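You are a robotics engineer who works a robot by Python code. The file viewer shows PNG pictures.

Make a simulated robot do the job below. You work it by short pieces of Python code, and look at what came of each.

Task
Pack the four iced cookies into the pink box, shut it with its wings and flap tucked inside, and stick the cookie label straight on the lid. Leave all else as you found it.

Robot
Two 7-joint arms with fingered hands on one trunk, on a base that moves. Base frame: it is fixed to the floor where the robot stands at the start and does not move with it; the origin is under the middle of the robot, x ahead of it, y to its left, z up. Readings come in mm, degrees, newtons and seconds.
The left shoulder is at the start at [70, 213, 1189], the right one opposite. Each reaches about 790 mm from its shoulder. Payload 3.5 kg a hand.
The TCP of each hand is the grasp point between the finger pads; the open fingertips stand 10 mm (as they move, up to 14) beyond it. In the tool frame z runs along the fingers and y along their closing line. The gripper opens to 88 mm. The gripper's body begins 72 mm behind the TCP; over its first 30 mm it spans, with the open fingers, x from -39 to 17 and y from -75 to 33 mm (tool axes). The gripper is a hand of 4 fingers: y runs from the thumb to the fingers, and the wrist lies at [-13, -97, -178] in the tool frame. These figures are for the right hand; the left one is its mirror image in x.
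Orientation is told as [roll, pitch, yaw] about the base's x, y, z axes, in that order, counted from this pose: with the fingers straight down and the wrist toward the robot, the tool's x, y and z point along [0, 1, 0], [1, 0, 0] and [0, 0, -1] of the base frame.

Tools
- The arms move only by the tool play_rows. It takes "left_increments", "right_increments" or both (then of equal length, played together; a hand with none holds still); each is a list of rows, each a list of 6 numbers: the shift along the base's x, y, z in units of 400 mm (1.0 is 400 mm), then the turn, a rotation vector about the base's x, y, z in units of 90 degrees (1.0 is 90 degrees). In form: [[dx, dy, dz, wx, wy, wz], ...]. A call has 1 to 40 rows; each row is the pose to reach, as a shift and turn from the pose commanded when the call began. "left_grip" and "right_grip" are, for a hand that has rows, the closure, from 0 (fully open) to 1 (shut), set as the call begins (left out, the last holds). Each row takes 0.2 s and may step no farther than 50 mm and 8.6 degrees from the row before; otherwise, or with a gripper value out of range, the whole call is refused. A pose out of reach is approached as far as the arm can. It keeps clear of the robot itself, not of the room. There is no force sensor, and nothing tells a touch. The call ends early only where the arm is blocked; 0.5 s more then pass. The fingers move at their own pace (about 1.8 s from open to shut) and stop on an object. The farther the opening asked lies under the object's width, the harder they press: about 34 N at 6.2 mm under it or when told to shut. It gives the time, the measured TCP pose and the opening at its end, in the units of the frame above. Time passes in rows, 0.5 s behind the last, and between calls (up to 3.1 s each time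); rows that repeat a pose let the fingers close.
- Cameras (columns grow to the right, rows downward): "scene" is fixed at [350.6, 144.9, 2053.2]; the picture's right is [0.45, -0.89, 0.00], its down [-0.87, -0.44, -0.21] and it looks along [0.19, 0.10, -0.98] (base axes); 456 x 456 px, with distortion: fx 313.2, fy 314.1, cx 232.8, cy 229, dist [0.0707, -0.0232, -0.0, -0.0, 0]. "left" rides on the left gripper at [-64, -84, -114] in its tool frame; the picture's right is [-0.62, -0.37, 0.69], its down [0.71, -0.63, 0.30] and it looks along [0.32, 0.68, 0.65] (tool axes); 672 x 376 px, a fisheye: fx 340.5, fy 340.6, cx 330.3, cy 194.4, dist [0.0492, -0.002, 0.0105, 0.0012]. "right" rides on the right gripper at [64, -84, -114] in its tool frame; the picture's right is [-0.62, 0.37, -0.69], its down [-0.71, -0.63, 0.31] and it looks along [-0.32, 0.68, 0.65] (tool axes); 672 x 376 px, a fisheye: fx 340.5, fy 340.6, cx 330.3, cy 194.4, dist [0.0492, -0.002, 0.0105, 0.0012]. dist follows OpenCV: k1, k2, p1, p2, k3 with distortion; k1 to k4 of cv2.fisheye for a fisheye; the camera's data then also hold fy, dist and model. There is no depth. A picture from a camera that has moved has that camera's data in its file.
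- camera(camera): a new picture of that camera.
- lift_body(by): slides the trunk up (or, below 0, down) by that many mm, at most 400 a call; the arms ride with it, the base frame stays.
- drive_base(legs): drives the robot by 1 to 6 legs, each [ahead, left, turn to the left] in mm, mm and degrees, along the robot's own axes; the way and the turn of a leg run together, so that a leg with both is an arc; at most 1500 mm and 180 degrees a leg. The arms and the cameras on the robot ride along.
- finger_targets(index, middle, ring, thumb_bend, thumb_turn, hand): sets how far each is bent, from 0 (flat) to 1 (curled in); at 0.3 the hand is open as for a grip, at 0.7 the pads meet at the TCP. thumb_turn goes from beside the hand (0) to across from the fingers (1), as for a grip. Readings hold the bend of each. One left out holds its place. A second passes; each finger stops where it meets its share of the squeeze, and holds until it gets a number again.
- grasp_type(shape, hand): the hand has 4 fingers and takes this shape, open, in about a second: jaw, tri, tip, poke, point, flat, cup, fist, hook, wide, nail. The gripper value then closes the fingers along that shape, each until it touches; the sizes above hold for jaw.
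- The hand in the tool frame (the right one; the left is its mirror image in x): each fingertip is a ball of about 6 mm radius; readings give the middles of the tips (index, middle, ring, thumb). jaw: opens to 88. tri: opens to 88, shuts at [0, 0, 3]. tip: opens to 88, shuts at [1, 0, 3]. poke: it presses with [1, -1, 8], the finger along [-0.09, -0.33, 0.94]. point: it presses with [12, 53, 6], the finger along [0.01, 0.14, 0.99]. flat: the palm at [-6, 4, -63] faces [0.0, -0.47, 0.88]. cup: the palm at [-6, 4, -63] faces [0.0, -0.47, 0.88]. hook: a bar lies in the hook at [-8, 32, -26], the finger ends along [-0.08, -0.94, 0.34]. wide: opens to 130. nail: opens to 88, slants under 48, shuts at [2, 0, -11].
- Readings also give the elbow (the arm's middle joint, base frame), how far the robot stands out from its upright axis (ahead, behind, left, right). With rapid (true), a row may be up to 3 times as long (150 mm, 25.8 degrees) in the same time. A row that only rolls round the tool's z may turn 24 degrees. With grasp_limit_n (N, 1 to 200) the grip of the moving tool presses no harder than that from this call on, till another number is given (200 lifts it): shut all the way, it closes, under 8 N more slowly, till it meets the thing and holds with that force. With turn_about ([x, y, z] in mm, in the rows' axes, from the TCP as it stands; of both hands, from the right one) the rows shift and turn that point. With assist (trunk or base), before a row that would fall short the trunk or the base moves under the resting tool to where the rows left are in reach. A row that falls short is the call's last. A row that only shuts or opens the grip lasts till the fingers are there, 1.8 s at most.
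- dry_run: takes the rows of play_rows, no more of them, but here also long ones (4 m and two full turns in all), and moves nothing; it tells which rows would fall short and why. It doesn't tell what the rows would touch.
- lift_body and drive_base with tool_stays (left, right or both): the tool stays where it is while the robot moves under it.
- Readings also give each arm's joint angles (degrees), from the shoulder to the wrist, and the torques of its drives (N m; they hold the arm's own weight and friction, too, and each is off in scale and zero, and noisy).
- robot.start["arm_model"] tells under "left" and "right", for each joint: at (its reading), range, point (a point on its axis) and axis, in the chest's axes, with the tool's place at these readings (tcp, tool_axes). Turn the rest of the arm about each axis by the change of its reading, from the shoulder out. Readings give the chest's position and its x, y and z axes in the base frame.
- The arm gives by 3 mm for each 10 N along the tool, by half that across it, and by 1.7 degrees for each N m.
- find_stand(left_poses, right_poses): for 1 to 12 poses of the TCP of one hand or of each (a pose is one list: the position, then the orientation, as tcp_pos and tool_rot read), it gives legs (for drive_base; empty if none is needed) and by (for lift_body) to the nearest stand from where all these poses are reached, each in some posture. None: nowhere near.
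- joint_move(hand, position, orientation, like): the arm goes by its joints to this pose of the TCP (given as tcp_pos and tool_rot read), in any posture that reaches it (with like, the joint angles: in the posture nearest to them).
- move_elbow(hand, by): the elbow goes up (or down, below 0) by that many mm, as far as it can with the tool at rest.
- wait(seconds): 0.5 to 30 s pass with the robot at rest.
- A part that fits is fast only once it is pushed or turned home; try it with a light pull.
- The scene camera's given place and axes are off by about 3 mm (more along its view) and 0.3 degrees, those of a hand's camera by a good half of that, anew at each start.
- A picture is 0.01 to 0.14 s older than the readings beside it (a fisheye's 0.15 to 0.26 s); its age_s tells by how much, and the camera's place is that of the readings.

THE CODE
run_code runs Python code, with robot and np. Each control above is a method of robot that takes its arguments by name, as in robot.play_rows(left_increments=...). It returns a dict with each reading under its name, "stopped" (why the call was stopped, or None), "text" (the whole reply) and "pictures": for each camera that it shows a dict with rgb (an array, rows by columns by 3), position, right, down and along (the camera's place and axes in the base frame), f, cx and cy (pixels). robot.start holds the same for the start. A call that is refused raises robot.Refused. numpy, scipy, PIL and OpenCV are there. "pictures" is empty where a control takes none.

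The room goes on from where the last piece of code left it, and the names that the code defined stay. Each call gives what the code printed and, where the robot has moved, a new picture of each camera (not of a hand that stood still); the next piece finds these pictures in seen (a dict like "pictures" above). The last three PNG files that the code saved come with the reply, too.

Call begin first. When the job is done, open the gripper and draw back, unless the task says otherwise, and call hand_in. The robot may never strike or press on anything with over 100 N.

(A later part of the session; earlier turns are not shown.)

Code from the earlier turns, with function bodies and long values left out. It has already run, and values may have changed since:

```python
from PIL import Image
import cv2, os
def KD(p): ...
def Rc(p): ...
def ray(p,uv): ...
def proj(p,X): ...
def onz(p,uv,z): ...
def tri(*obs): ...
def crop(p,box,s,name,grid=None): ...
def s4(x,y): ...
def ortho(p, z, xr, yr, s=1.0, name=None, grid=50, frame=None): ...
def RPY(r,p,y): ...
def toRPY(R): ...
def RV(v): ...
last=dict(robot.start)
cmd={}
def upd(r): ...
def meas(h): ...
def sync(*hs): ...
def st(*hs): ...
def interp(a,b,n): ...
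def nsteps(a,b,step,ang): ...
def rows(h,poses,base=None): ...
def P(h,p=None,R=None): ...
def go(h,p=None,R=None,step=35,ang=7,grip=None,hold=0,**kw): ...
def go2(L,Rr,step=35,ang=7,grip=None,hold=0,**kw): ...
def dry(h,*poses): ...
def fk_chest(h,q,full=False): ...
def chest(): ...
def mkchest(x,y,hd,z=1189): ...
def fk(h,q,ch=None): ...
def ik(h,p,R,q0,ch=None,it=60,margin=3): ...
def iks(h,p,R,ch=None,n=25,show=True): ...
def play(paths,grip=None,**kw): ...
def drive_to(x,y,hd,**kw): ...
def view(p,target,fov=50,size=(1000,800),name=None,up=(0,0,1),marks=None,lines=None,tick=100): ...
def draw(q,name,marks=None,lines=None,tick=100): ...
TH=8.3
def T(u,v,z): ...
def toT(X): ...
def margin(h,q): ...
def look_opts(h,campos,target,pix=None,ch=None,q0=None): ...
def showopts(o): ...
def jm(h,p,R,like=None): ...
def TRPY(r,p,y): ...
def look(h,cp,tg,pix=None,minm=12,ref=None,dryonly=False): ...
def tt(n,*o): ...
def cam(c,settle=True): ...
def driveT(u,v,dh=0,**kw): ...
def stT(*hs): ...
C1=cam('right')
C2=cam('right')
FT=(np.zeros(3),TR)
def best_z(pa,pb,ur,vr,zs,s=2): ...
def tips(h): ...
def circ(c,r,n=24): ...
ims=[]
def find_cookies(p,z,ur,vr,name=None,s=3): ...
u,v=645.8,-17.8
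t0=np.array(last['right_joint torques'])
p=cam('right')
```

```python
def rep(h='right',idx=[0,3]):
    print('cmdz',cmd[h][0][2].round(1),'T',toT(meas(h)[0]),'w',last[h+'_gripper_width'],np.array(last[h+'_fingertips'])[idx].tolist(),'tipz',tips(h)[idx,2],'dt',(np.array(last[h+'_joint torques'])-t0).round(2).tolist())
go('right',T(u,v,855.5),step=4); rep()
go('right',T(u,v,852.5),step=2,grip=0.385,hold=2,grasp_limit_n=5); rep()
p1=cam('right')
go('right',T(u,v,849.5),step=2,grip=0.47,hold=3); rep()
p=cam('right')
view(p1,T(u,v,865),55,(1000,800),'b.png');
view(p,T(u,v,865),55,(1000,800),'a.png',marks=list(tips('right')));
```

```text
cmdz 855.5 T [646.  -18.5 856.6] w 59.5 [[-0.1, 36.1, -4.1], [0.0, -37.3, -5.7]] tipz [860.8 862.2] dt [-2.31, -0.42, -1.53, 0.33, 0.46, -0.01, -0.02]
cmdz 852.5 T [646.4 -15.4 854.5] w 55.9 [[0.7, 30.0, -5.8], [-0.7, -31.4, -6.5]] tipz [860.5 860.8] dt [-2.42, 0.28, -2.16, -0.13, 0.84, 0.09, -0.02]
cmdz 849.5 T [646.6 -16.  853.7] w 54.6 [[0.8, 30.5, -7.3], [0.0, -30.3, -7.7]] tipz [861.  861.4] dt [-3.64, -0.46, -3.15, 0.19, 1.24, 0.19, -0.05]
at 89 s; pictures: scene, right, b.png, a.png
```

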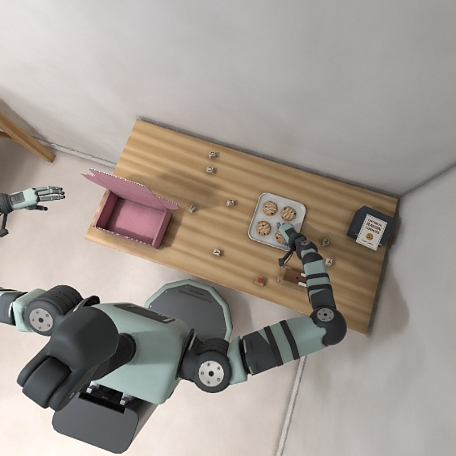

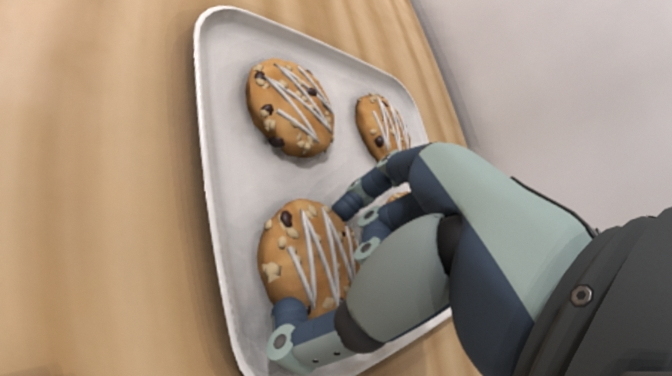

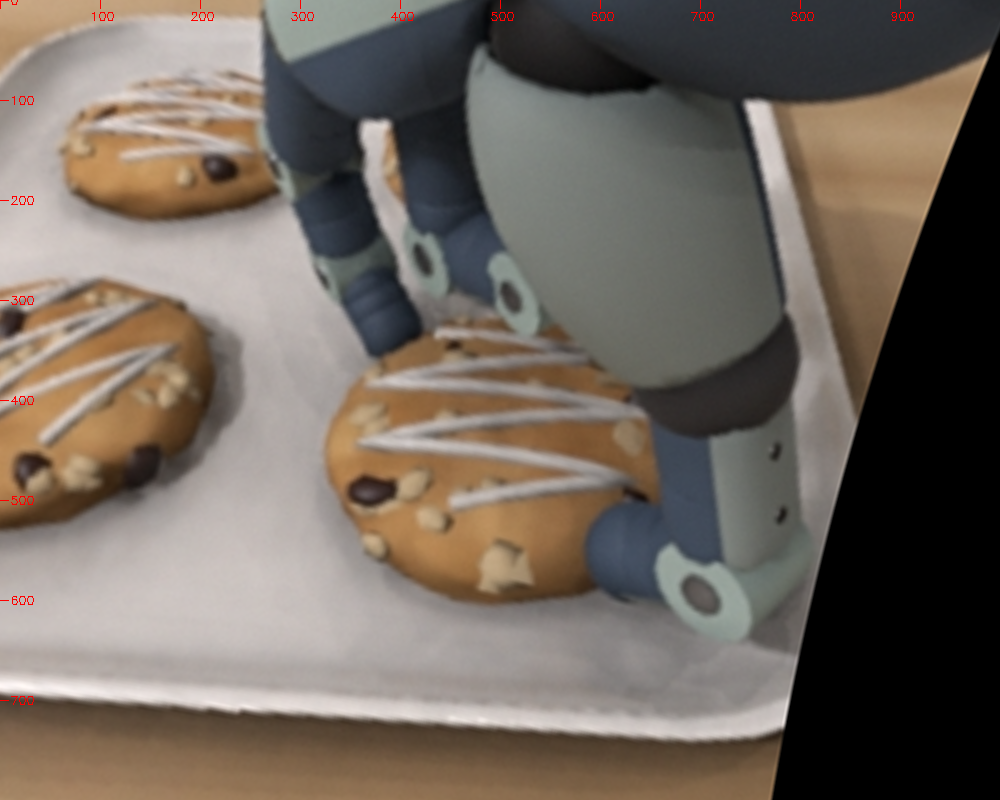

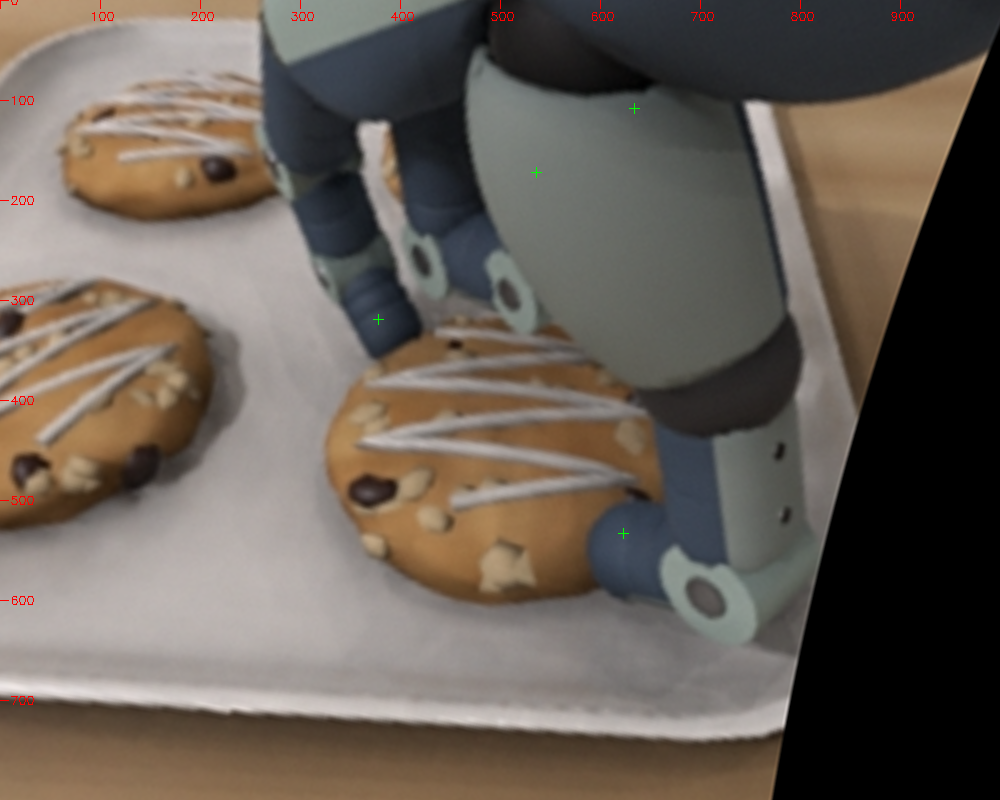

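```python
go('right',T(u,v,853.5),step=2,hold=2); rep()
go('right',T(u,v,860),step=2); rep()
go('right',T(u,v,878),step=4); rep()
p=cam('right')
view(p,T(u,v,880),55,(1000,800),'a.png',marks=list(tips('right')));
```

```text
cmdz 853.5 T [646.1 -16.4 854.1] w 55.0 [[0.8, 30.5, -7.3], [0.0, -30.3, -7.7]] tipz [861.4 861.8] dt [-1.29, -0.06, -1.23, -0.4, 0.45, 0.03, -0.02]
cmdz 860.0 T [644.  -18.9 859.9] w 54.0 [[0.9, 29.4, -7.3], [-0.1, -28.4, -7.0]] tipz [867.1 866.9] dt [0.73, -0.04, -0.04, -0.2, 0.12, -0.11, 0.05]
cmdz 878.0 T [646.6 -17.8 877.8] w 54.1 [[0.9, 29.4, -7.3], [-0.1, -28.4, -7.0]] tipz [885.  884.8] dt [0.76, -0.56, 0.37, 0.05, 0.14, 0.04, 0.07]
at 93 s; pictures: scene, right, a.png
```

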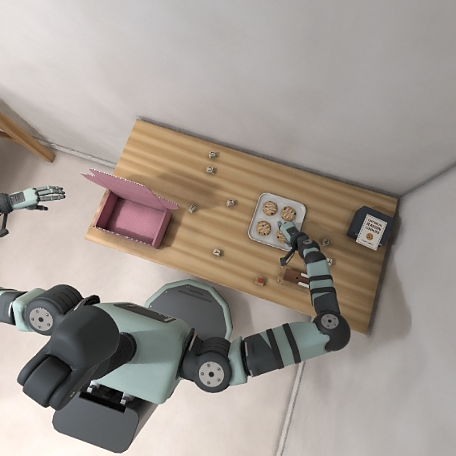

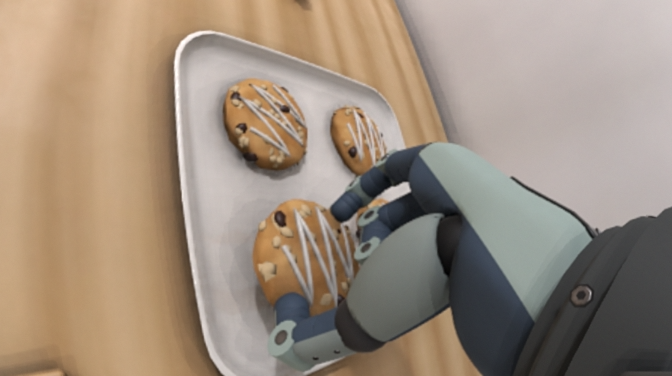

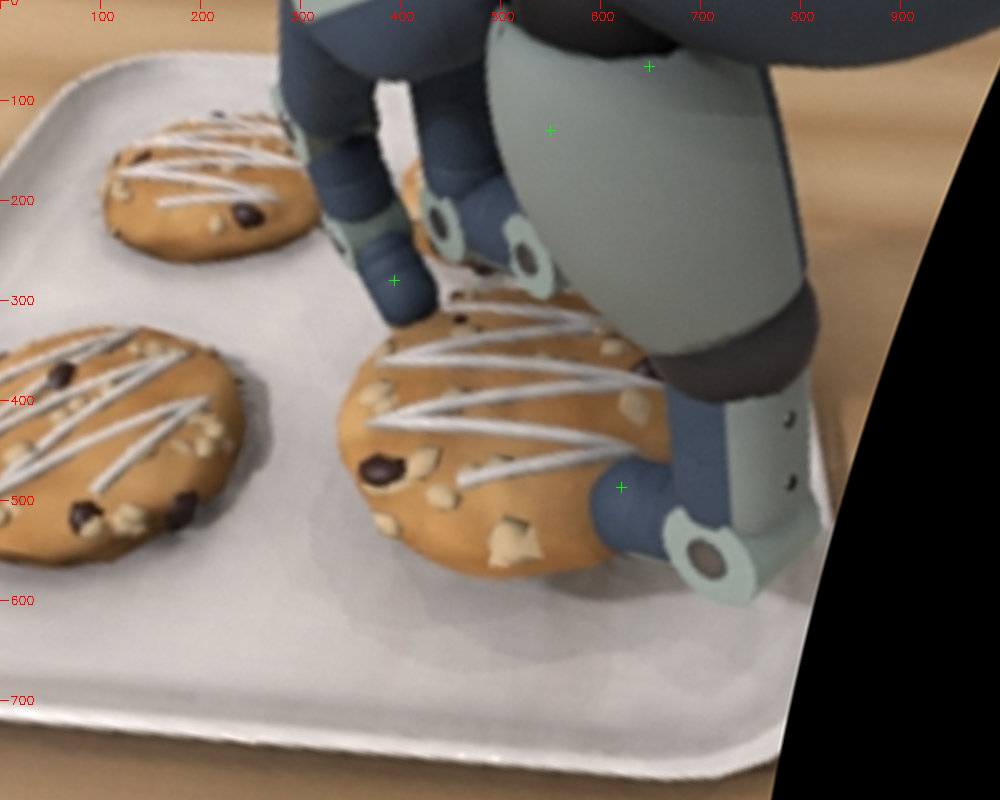

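```python
upd(robot.wait(seconds=3)); p2=cam('right'); rep()
print(np.abs(p2['rgb'][200:320,250:350].astype(int)-p['rgb'][200:320,250:350]).mean())
print(last['chest position'])
tg=[(T(554,582,856),80),(T(554,582,965),80),(T(495,582,965),80),(T(495,502,856),80),(T(737,-12,853),42),(T(737,-12,900),42),(T(600,250,900),60)]
for bu in(150,190):
  for bv in(330,370,410):
    for z in(1100,1160):
        b=T(bu,bv,0); ch=mkchest(b[0],b[1],TH,z); ms=[]
        for pp,yaw in tg:
            best=-1
            for s in([110,50,40,90,20,0,-80],[95,0,70,90,30,0,-75],[70,20,100,90,60,10,-100]):
                q,e=ik('right',pp,TRPY(0,0,yaw),s,ch,it=30)
                if e<1: best=max(best,margin('right',q))
            ms.append(round(best))
        print(bu,bv,z,ms)
```

```text
cmdz 878.0 T [646.8 -17.7 877.8] w 54.1 [[0.9, 29.4, -7.3], [-0.1, -28.4, -7.0]] tipz [885.  884.8] dt [0.22, -0.51, 0.36, -0.19, 0.06, -0.06, 0.02]
6.7026666666666666
[86.4, 315.6, 1217.7]
150 330 1100 [7, 8, 9, 22, 56, 49, 26]
150 330 1160 [7, 7, 8, 24, 66, 58, 27]
150 370 1100 [15, 16, 17, 29, 57, 50, 25]
150 370 1160 [16, 15, 16, 28, 61, 59, 27]
150 410 1100 [22, 24, 24, 26, 57, 52, 26]
150 410 1160 [24, 23, 23, 29, 52, 56, 27]
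190 330 1100 [8, 9, 8, 20, 49, 42, 16]
190 330 1160 [9, 8, 7, 22, 60, 52, 20]
190 370 1100 [16, 17, 16, 25, 49, 42, 15]
190 370 1160 [17, 16, 14, 26, 60, 52, 19]
190 410 1100 [22, 25, 23, 18, 51, 43, 16]
190 410 1160 [24, 23, 22, 22, 62, 53, 19]
at 97 s; pictures: scene
```

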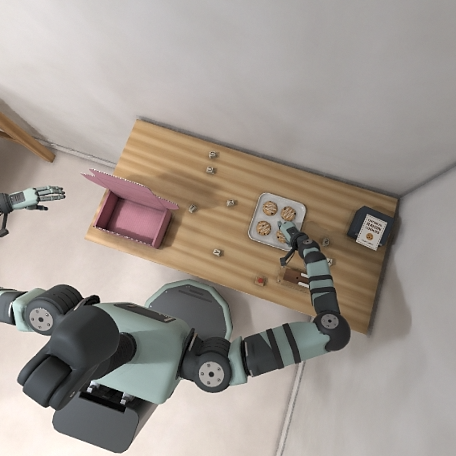

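```python
Image.fromarray(np.hstack([p['rgb'][150:376,200:420],p2['rgb'][150:376,200:420]])).resize((1320,678),Image.BICUBIC).save('a.png')
driveT(150,410,tool_stays='right'); stT()
upd(robot.lift_body(by=-45,tool_stays='both')); sync(); stT()
dry('right',(T(646,-18,905),),(T(600,250,905),TRPY(0,0,65)),(T(530,330,965),TRPY(0,0,80)),(T(530,582,965),),(T(550,582,860),))
```

```text
base [85.4, 430.0, 7.9]
baseT [146.6 413.2] -0.40000000000000036
left T [ 504.3  883.7 1008.1] [  0.3 -30.  -50.3] w 87.7 err [0. 0. 0.] q [ 117.  108.   66.   85.   61.  -54. -148.] elbT [ 167.  910. 1177.]
right T [645.4 -17.2 878.8] [ 0.   0.2 41.9] w 53.9 err [0. 0. 0.] q [ 110.   66.   31.   79.   14.  -28. -104.] elbT [ 352.  -69. 1240.]
left T [ 503.5  882.9 1009.6] [  0.3 -30.  -50.3] w 87.7 err [0. 0. 0.] q [ 117.  107.   76.   85.   70.  -53. -147.] elbT [ 170.  912. 1138.]
right T [646.2 -17.8 878.3] [ 0.   0.1 41.9] w 45.0 err [0. 0. 0.] q [ 121.   68.   29.   83.   23.  -29. -105.] elbT [ 337.  -75. 1215.]
every row is in reach
right fingertips at the last pose, as now bent (base frame): [[478.0, 678.0, 870.0], [463.0, 649.0, 900.0], [472.0, 637.0, 907.0], [441.0, 633.0, 871.0]]
at 101 s; pictures: scene, right, left, a.png
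```

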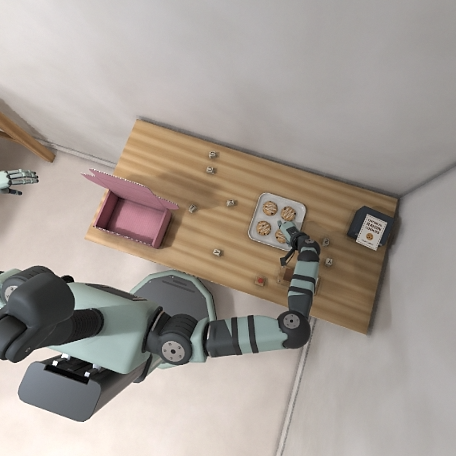

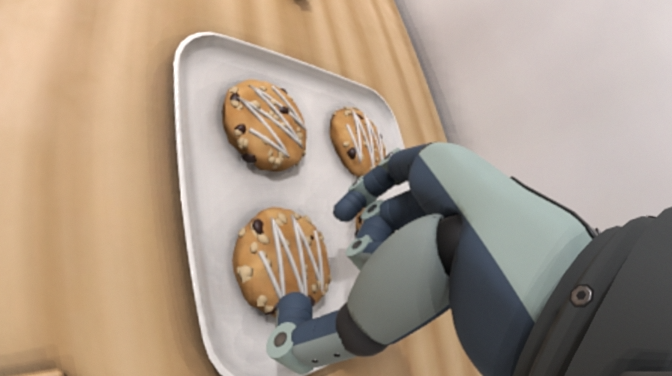

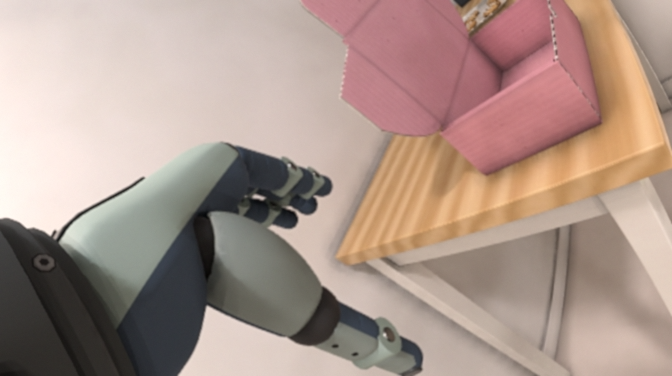

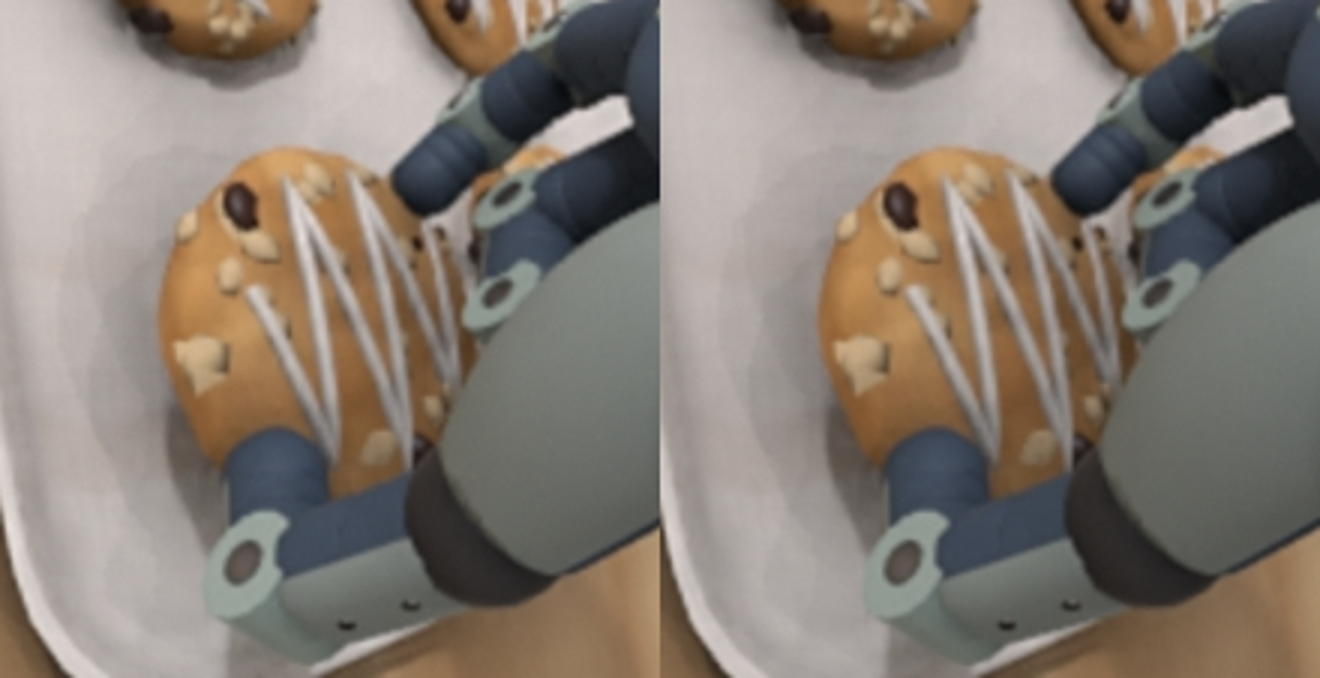

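```python
go('right',T(646,-18,960),grip=0.3)
go('right',T(620,150,1000),TRPY(0,0,0))
driveT(-130,413); stT()
go('right',T(330,260,1000),TRPY(0,0,0)); stT('right')
o=look_opts('left',T(322,420,1003),T(330,260,1005),pix=(560,170)); showopts([a for a in o if a[0]>15])
```

```text
base [-184.7, 384.2, 8.3]
baseT [-127.3  406.8] 0.0
left T [ 226.7  882.4 1008.5] [  0.1 -29.9 -50.1] w 87.7 err [0. 0. 0.] q [ 117.  107.   76.   85.   70.  -53. -147.] elbT [-110.  911. 1139.]
right T [346.  152.4 996.8] [-0.1 -0.1  0.5] w 61.1 err [0. 0. 0.] q [142.  54.  39. 127.  52.  15. -26.] elbT [  77.  -33. 1310.]
right T [ 327.7  258.8 1003.6] [0.3 0.  0. ] w 61.1 err [-2.3 -1.2  3.6] q [138.  31.  48. 131.  55.  15.   2.] elbT [ 135.   63. 1360.]
0 47 T [ 415.  299. 1035.] rpy [ -6. -69. -71.] q [ 69.  24.  84.  78. -29. -27. -97.] turn 47
1 48 T [ 404.  299. 1056.] rpy [  35.  -68. -110.] q [  71.   25.   83.   81.  -31.  -29. -110.] turn 53
2 27 T [ 388.  299. 1074.] rpy [  63.  -59. -135.] q [  86.   20.   57.   80.  -57.  -22. -108.] turn 62
3 27 T [ 368.  298. 1087.] rpy [  78.  -47. -147.] q [  89.   21.   55.   85.  -57.  -24. -123.] turn 73
4 26 T [ 345.  297. 1095.] rpy [  87.  -34. -152.] q [  93.   22.   52.   90.  -58.  -26. -139.] turn 85
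5 20 T [ 298.  294. 1091.] rpy [  99.   -6. -156.] q [ 53.  28. 122. 103.  26. -33. 152.] turn 111
6 31 T [ 277.  293. 1081.] rpy [ 104.    8. -156.] q [ 55.  31. 116. 107.  25. -32. 138.] turn 124
7 34 T [ 259.  292. 1065.] rpy [ 110.   22. -154.] q [ 58.  33. 111. 110.  24. -29. 123.] turn 138
8 32 T [ 246.  291. 1045.] rpy [ 117.   36. -151.] q [ 59.  34. 106. 112.  24. -25. 108.] turn 151
9 31 T [ 238.  290. 1022.] rpy [ 127.   49. -144.] q [ 60.  35. 102. 113.  24. -21.  92.] turn 165
10 32 T [237. 290. 998.] rpy [ 144.   60. -130.] q [ 61.  35.  98. 112.  23. -17.  76.] turn 179
11 34 T [241. 290. 974.] rpy [ 175.   68. -102.] q [ 61.  35.  95. 110.  21. -13.  60.] turn 167
12 36 T [252. 290. 953.] rpy [-146.   67.  -65.] q [ 61.  34.  91. 108.  18. -10.  44.] turn 153
13 40 T [268. 291. 935.] rpy [-119.   58.  -41.] q [ 86.  25.  50. 104. -19.  -7.  45.] turn 139
14 44 T [288. 292. 922.] rpy [-104.   46.  -29.] q [ 85.  23.  49. 100. -23.  -5.  32.] turn 126
15 48 T [311. 293. 914.] rpy [-95.  33. -23.] q [ 72.  28.  68.  96. -10.  -6.   8.] turn 112
16 52 T [335. 294. 913.] rpy [-88.  19. -19.] q [ 61.  29.  85.  92.  -1.  -8. -14.] turn 99
17 50 T [359. 295. 918.] rpy [-82.   5. -18.] q [ 62.  27.  84.  87.  -6.  -9. -27.] turn 87
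18 49 T [380. 296. 928.] rpy [-77.  -9. -18.] q [ 62.  26.  84.  83. -11. -12. -39.] turn 75
19 48 T [398. 297. 944.] rpy [-71. -23. -19.] q [ 63.  25.  84.  80. -15. -15. -51.] turn 64
20 47 T [411. 298. 965.] rpy [-64. -36. -23.] q [ 64.  24.  84.  78. -20. -18. -62.] turn 54
21 46 T [419. 299. 987.] rpy [-54. -50. -29.] q [ 66.  23.  84.  77. -23. -21. -74.] turn 48
22 46 T [ 420.  299. 1011.] rpy [-38. -61. -43.] q [ 67.  23.  84.  77. -27. -24. -85.] turn 45
at 107 s; pictures: scene, right, left
```

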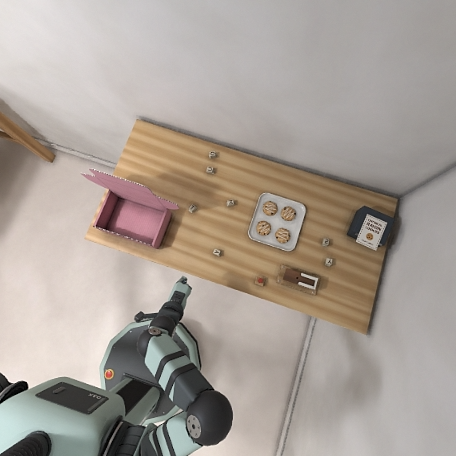

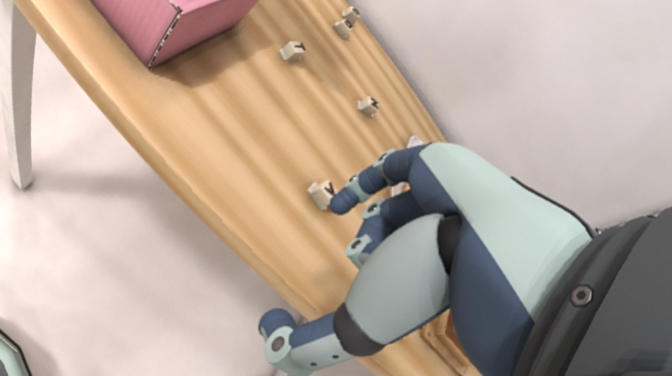

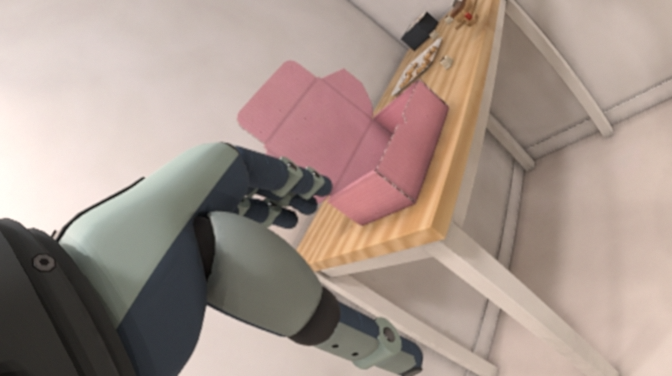

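```python
a=[a for a in o if a[0]>15][20]
go('right',T(315,260,1000))
go('left',T(350,620,1010),a[2],grip=1.0); stT('left')
go('left',T(396,400,975)); go('left',T(396,298,965),step=20); stT()
ims=[]
for g in(0.3,0.36,0.41,0.46,0.6):
    go('right',grip=g,hold=4,grasp_limit_n=200)
    p=cam('left'); tp,Rt=meas('right'); print(g,last['right_gripper_width'],np.array(last['right_fingertips'])[[0,3]].tolist())
    im=ortho(p,0,(-40,8),(-65,65),7,None,10,(tp,Rt@np.array([[0,0,1],[0,1,0],[1,0,0]]).T))
    ims.append(im[::-1])
Image.fromarray(np.vstack(ims)).save('a.png')
```

```text
left T [ 346.1  621.2 1010.4] [-64.6 -36.4 -22.5] w 16.3 err [-3.9  1.2  0.4] q [ 94.  66.  40.  90. -54. -44. -37.] elbT [  82.  876. 1155.]
left T [393.5 301.1 965.3] [-64.3 -36.4 -22.5] w 0.0 err [-2.5  3.1  0.3] q [ 81.  20.  52.  82. -46.  -5. -46.] elbT [ 220.  701. 1106.]
right T [ 313.2  259.4 1002.2] [0.2 0.  0. ] w 61.1 err [-1.8 -0.6  2.2] q [140.  31.  49. 135.  57.  14.   6.] elbT [ 125.   61. 1360.]
0.3 61.1 [[0.2, 37.2, -1.8], [0.2, -37.1, -4.4]]
0.36 56.1 [[-0.1, 34.2, -5.9], [-0.2, -34.8, -6.3]]
0.41 50.8 [[0.4, 32.2, -8.3], [-0.2, -31.1, -9.7]]
0.46 48.0 [[0.0, 28.8, -9.9], [0.4, -29.8, -11.0]]
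0.6 34.8 [[0.3, 23.0, -11.6], [1.2, -23.5, -10.9]]
at 125 s; pictures: scene, right, left, a.png
```

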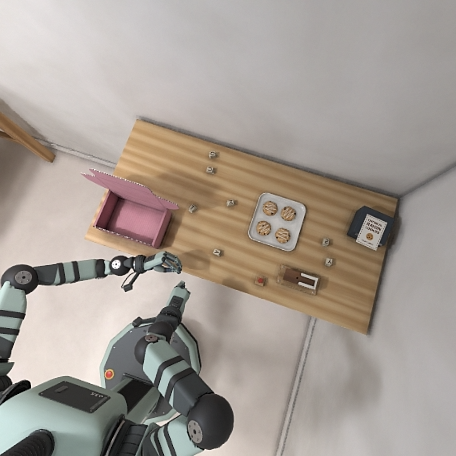

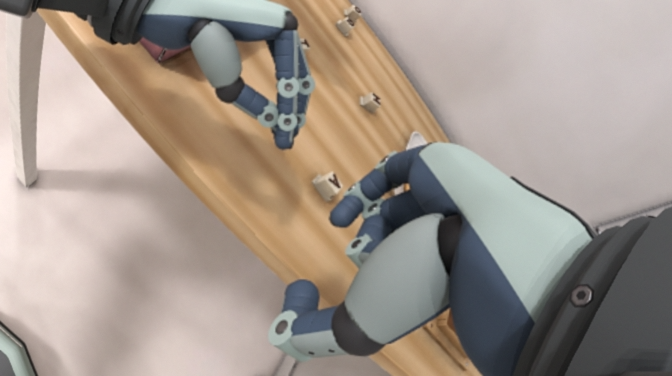

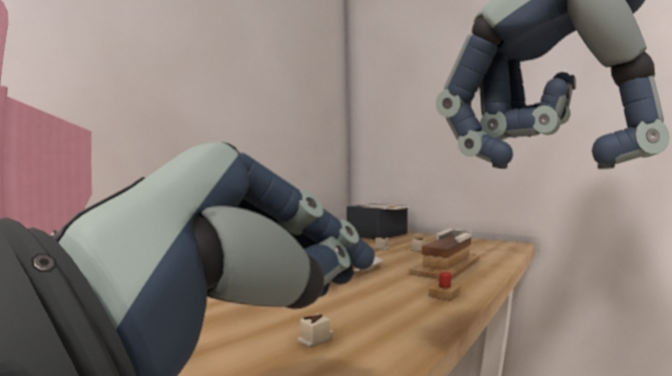

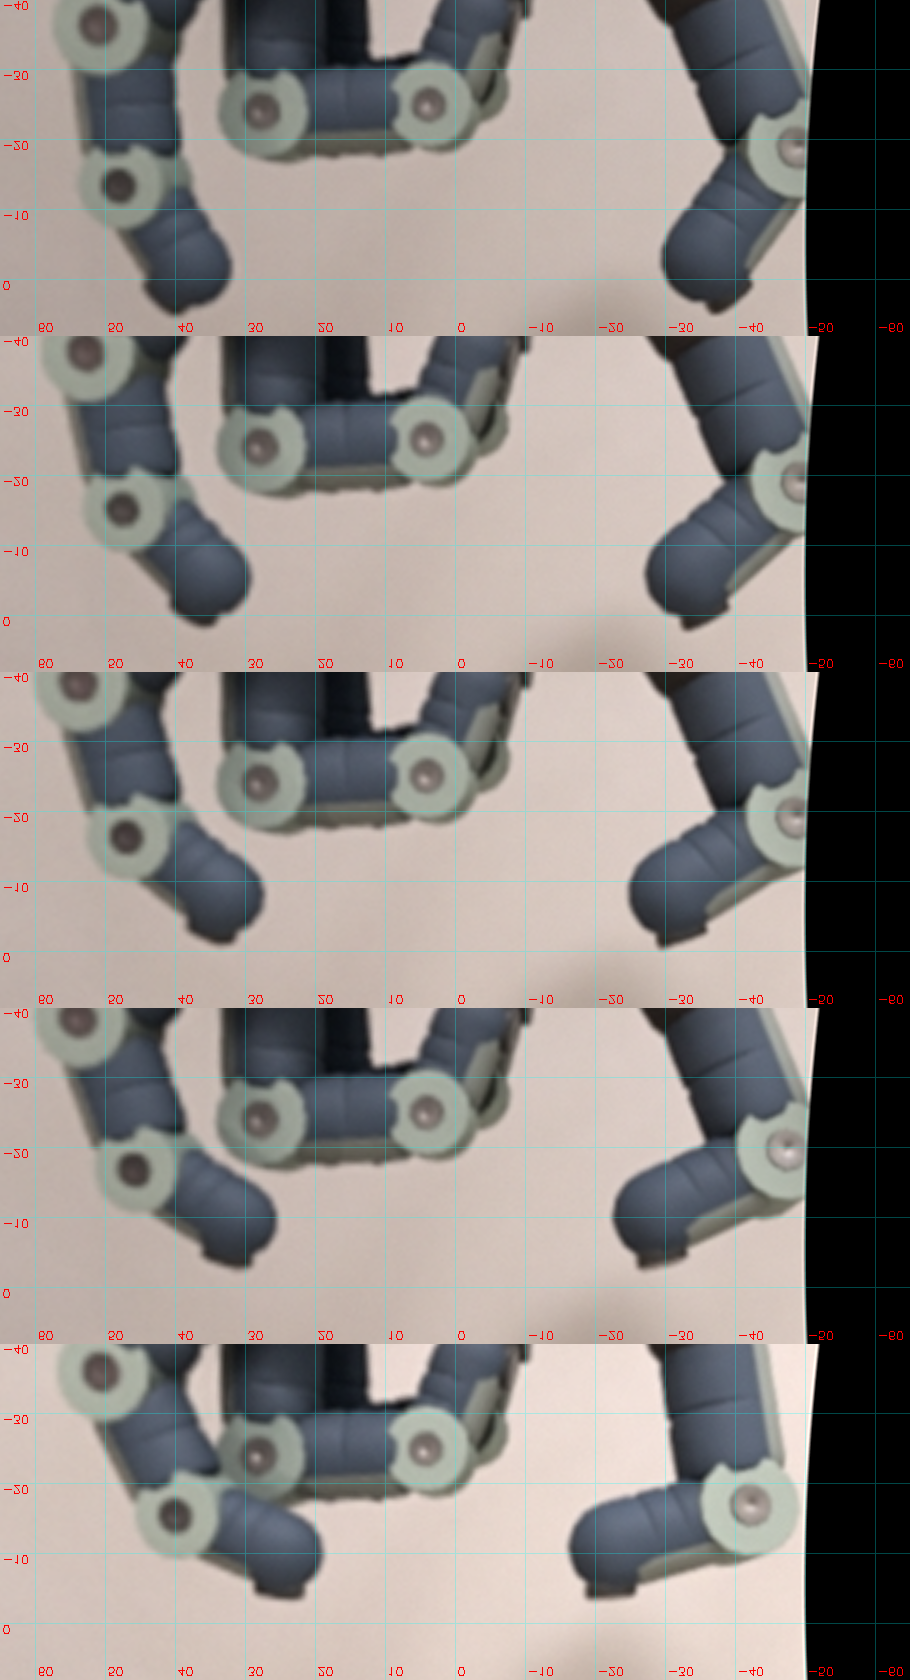

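```python
go('left',T(380,420,1000),step=25); go('left',T(330,680,1060)); go('left',T(200,830,1050),TRPY(0,-15,-60),grip=0); 
go('right',T(350,100,1000),TRPY(0,0,20)); stT()
driveT(150,410); stT()
go('right',T(690,-20,945),TRPY(0,0,42),grip=0.425); p=cam('right'); stT('right')
print(find_cookies(p,857,(605,785),(-62,104),'b.png'))
```

```text
left T [ 196.2  830.1 1051.6] [  0.2 -15.  -60.2] w 85.5 err [-3.8  0.1  1.6] q [ 100.  104.  105.  101.   83.  -47. -140.] elbT [-103.  913. 1168.]
right T [ 347.1   98.9 1001.4] [ 0.2 -0.2 19.9] w 34.8 err [-2.9 -1.1  1.4] q [148.  70.  35. 118.  48.  -1. -64.] elbT [  26.  -76. 1257.]
base [89.9, 427.1, 8.5]
baseT [150.6 409.6] 0.1999999999999993
left T [ 473.3  835.3 1050.5] [  0.2 -15.  -60.1] w 85.5 err [0. 0. 0.] q [ 100.  104.  105.  101.   83.  -47. -140.] elbT [ 173.  918. 1169.]
right T [ 624.2  104.5 1004.2] [ 0.  -0.1 20. ] w 34.8 err [0. 0. 0.] q [148.  69.  35. 118.  48.  -1. -64.] elbT [ 305.  -69. 1258.]
right T [692.8 -19.8 942.6] [-0.2  0.1 42. ] w 50.4 err [ 2.8  0.2 -2.4] q [ 125.   60.   29.   73.   26.  -39. -101.] elbT [ 368.  -54. 1242.]
[(648.1, -17.4, np.float64(56.7)), (653.2, 61.3, np.float64(56.8)), (735.8, 59.8, np.float64(57.5)), (737.9, -12.2, np.float64(56.5))]
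at 139 s; pictures: scene, right, left, b.png
```

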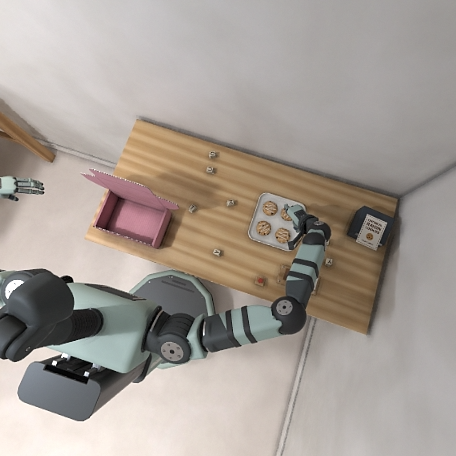

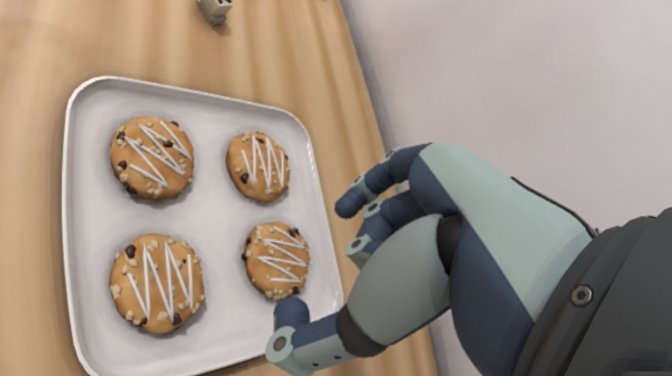

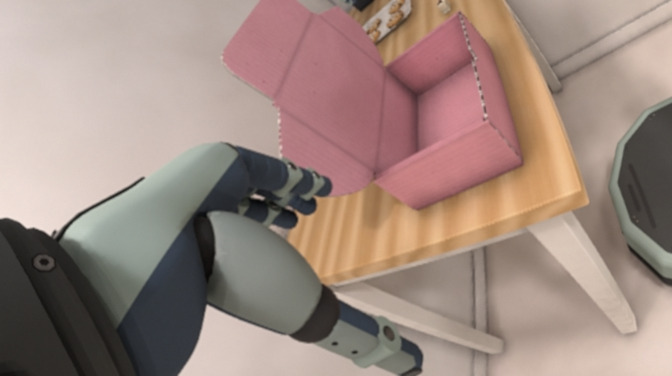

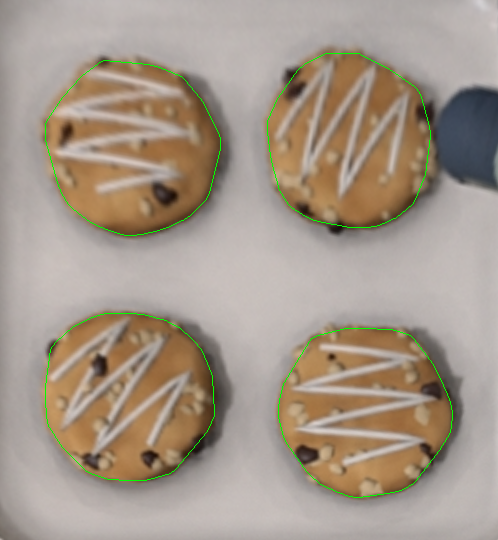

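```python
def fix(h,n=2):
    tgt=cmd[h]
    for _ in range(n):
        upd(robot.wait(seconds=0.5)); e=meas(h)[0]-tgt[0]
        if np.linalg.norm(e)<0.9: break
        cmd[h]=(tgt[0]+0.85*e,cmd[h][1]); go(h,tgt[0],tgt[1],step=10)
u,v=647.7,-17.4
go('right',T(u,v,872),step=20); fix('right'); t0=np.array(last['right_joint torques']); rep()
for z in(860,856,854,852.5,851):
    go('right',T(u,v,z),step=4,hold=1); rep()
    if last['right_joint torques'][4]-t0[4]>0.25 and z<854: break
p=cam('right')
view(p,T(u,v,865),55,(1000,800),'a.png',marks=list(tips('right')));
```

```text
cmdz 872.0 T [647.9 -17.5 874.6] w 50.4 [[0.3, 30.3, -8.9], [0.3, -31.7, -9.4]] tipz [883.4 884.1] dt [0.0, 0.0, 0.0, 0.0, 0.0, 0.0, 0.0]
cmdz 860.0 T [648.4 -17.9 861.6] w 50.4 [[0.3, 30.3, -8.9], [0.3, -31.7, -9.4]] tipz [870.5 871. ] dt [0.7, 0.72, -0.16, 0.12, 0.03, 0.15, 0.0]
cmdz 856.0 T [648.9 -17.8 858.1] w 50.4 [[0.3, 30.3, -8.9], [0.3, -31.7, -9.4]] tipz [866.9 867.6] dt [1.27, 0.99, -0.28, 0.3, 0.06, 0.16, -0.03]
cmdz 854.0 T [648.5 -17.  856. ] w 50.4 [[0.3, 30.3, -8.9], [0.3, -31.7, -9.4]] tipz [864.9 865.4] dt [1.11, 1.81, -0.52, 0.44, 0.17, 0.15, -0.04]
cmdz 852.5 T [647.1 -18.1 853.7] w 50.4 [[0.3, 30.3, -8.9], [0.3, -31.7, -9.4]] tipz [862.6 863.1] dt [0.41, 0.89, -0.2, -0.01, 0.02, 0.15, 0.0]
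cmdz 851.0 T [648.5 -17.5 853. ] w 50.4 [[0.3, 30.3, -8.9], [0.3, -31.7, -9.4]] tipz [861.8 862.5] dt [0.15, 1.11, -0.36, -0.01, 0.07, 0.13, 0.01]
at 147 s; pictures: scene, right, a.png
```

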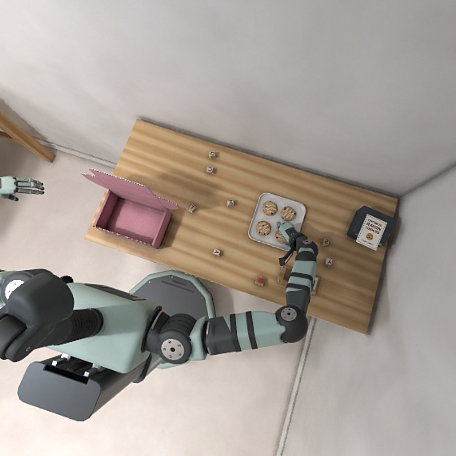

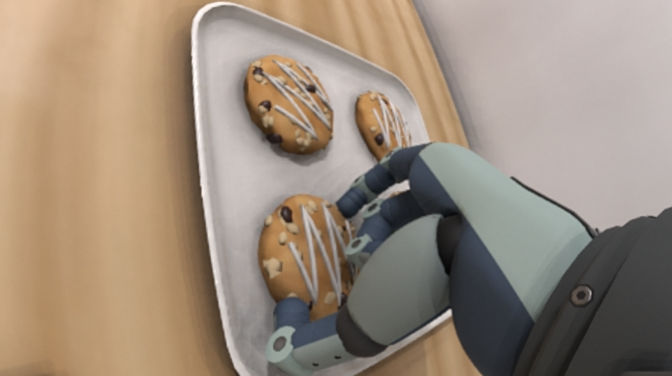

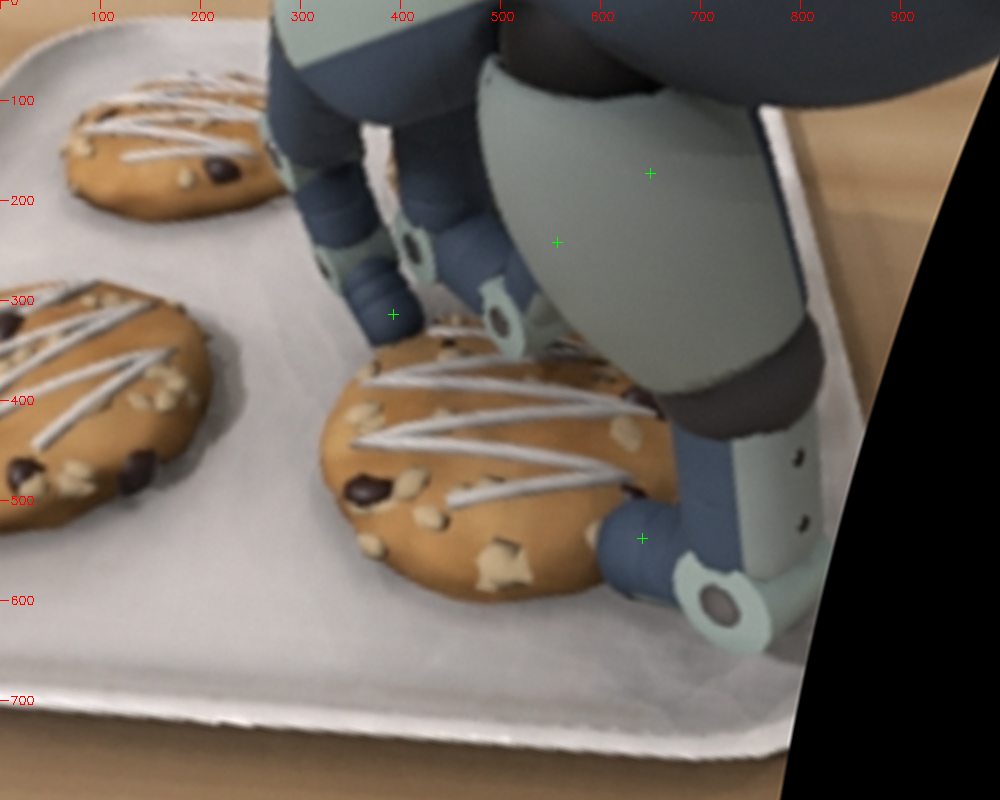

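```python
for z in(849.5,848.3,847):
    go('right',T(u,v,z),step=4,hold=1); rep()
    if last['right_joint torques'][4]-t0[4]>0.25: break
go('right',grip=1.0,hold=4,grasp_limit_n=5); rep()
go('right',T(u,v,859),step=3); rep()
p1=cam('right')
upd(robot.wait(seconds=10)); rep()
path=[(T(u+dx,v,859+dz),cmd['right'][1]) for dx,dz in [(0,12),(0,0),(0,12),(0,0),(8,3),(-3,3),(8,3),(0,0)]]
play({'right':path}); p2=cam('right'); rep()
Image.fromarray(np.hstack([p1['rgb'][150:376,200:420],p2['rgb'][150:376,200:420]])).resize((1320,678),Image.BICUBIC).save('a.png')
```

```text
cmdz 849.5 T [648.4 -17.1 852. ] w 50.3 [[0.3, 30.3, -8.9], [0.1, -31.8, -9.6]] tipz [860.8 861.7] dt [-0.07, 1.26, -1.04, 0.3, 0.34, 0.16, -0.02]
cmdz 849.5 T [648.2 -17.4 852.1] w 46.1 [[-0.5, 31.3, -9.8], [0.5, -28.9, -11.2]] tipz [861.8 863.4] dt [-0.19, 0.95, -0.8, 0.54, 0.22, 0.09, -0.01]
cmdz 859.0 T [647.1 -16.9 861.1] w 46.1 [[-0.5, 31.3, -9.8], [0.9, -28.6, -11.2]] tipz [870.8 872.4] dt [1.1, 1.1, -0.19, 0.32, 0.15, 0.05, 0.03]
cmdz 859.0 T [647.6 -16.6 861.4] w 46.1 [[-0.5, 31.3, -9.8], [0.9, -28.6, -11.2]] tipz [871.1 872.7] dt [0.69, 1.51, 0.0, 0.36, 0.06, 0.07, -0.02]
cmdz 859.0 T [648.3 -18.1 860.1] w 46.1 [[-0.5, 31.3, -9.8], [0.9, -28.6, -11.2]] tipz [869.8 871.4] dt [1.21, 1.64, -0.04, 0.5, 0.11, 0.09, -0.03]
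at 163 s; pictures: scene, right, a.png
```

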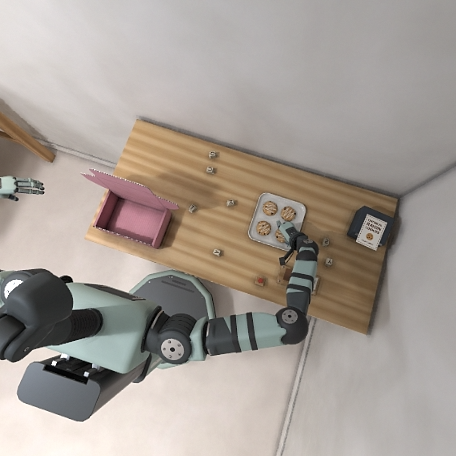

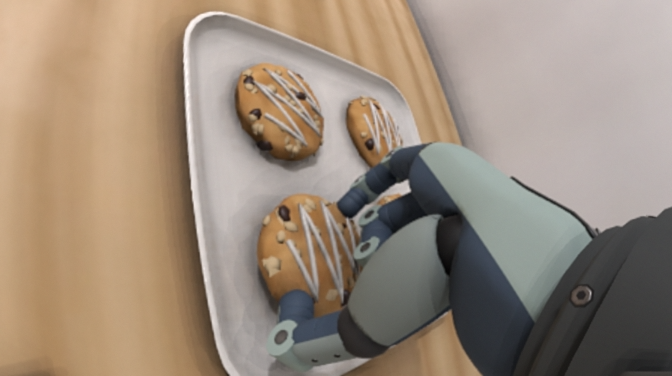

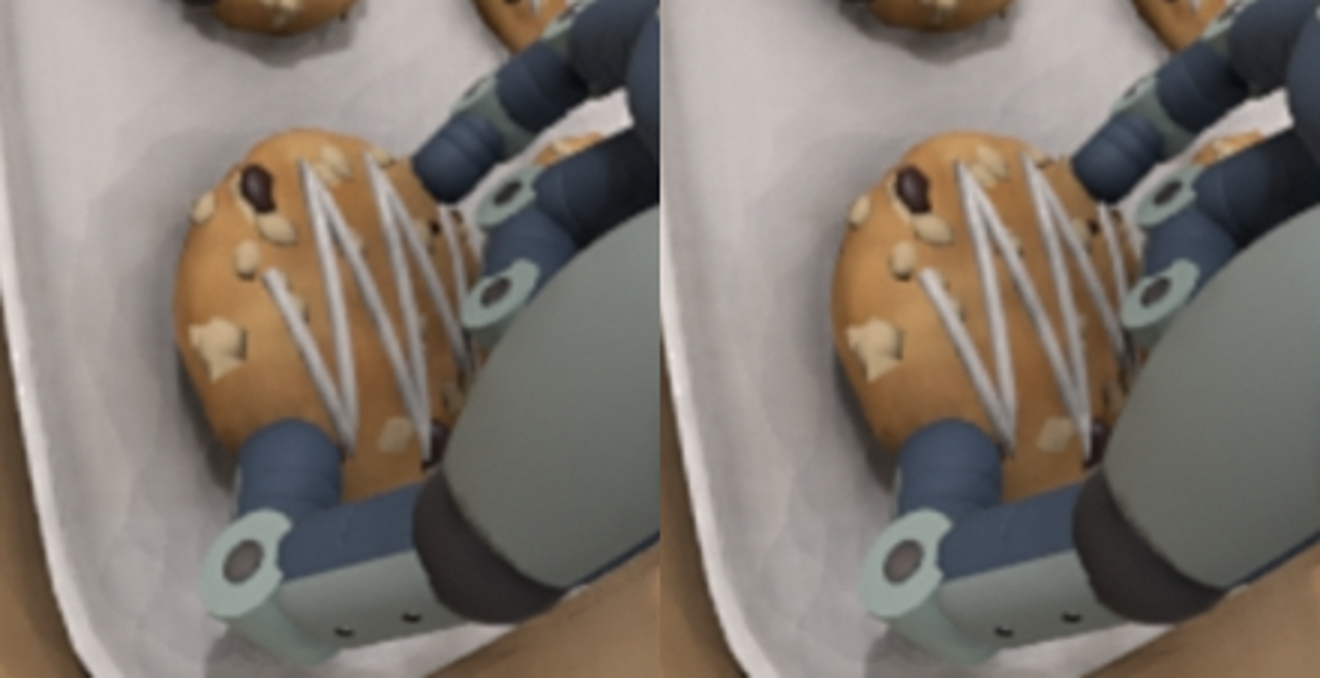

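```python
def smooth(h,wps,vmax=30,amax=8,angmax=5):
    # path through waypoints with eased speed
    seg=[cmd[h]]+[P(h,*w) for w in wps]
    for i,w in enumerate(wps):
        if len(w)<2: seg[i+1]=(seg[i+1][0],seg[i][1])
    dense=[seg[0]]
    for a,b in zip(seg[:-1],seg[1:]): dense+=interp(a,b,nsteps(a,b,vmax/30,angmax/30))
    N=len(dense)-1; idx=[];s=0;sp=0;acc=30*amax/vmax
    while s<N:
        sp=min(sp+acc,30,max(acc/2,np.sqrt(2*acc*(N-s))*0.8)); s=min(N,s+sp); idx.append(int(round(s)))
    return [dense[i] for i in idx]
def held(p):
    tp,Rt=meas('right'); Rf=Rt@np.array([[0,1,0],[1,0,0],[0,0,-1]]).T
    return ortho(p,6,(-50,50),(-50,50),6,None,10,(tp,Rf))
Image.fromarray(held(p2)).save('b.png')
Rpl=TRPY(-4,0,80)
play({'right':smooth('right',[(T(u,v,895),),(T(560,200,900),TRPY(0,0,68)),(T(520,310,945),TRPY(0,0,80)),(T(520,340,960),)])}); rep()
if last['right_gripper_width']>40:
    play({'right':smooth('right',[(T(525,560,960),),(T(535,575,900),Rpl)])}); fix('right'); rep()
p=cam('right'); pl=cam('left')
view(p,T(550,575,880),75,(1000,800),'a.png',lines=[circ(T(553,579,857),27.5),[T(454,435,853),T(597,435,853),T(597,649,853),T(454,649,853),T(454,435,853)]]);
```

```text
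cmdz 960.0 T [520.2 341.7 961.4] w 45.7 [[-0.5, 31.3, -9.8], [0.9, -28.6, -11.2]] tipz [971.3 972.5] dt [1.43, 4.1, -0.2, 0.28, -0.04, 0.16, 0.05]
cmdz 900.0 T [536.6 574.4 901.5] w 45.7 [[-0.5, 31.3, -9.8], [0.9, -28.6, -11.2]] tipz [911.4 912.6] dt [3.69, 9.54, -0.42, -0.2, 0.02, 0.33, -0.05]
at 174 s; pictures: scene, right, b.png, a.png
```

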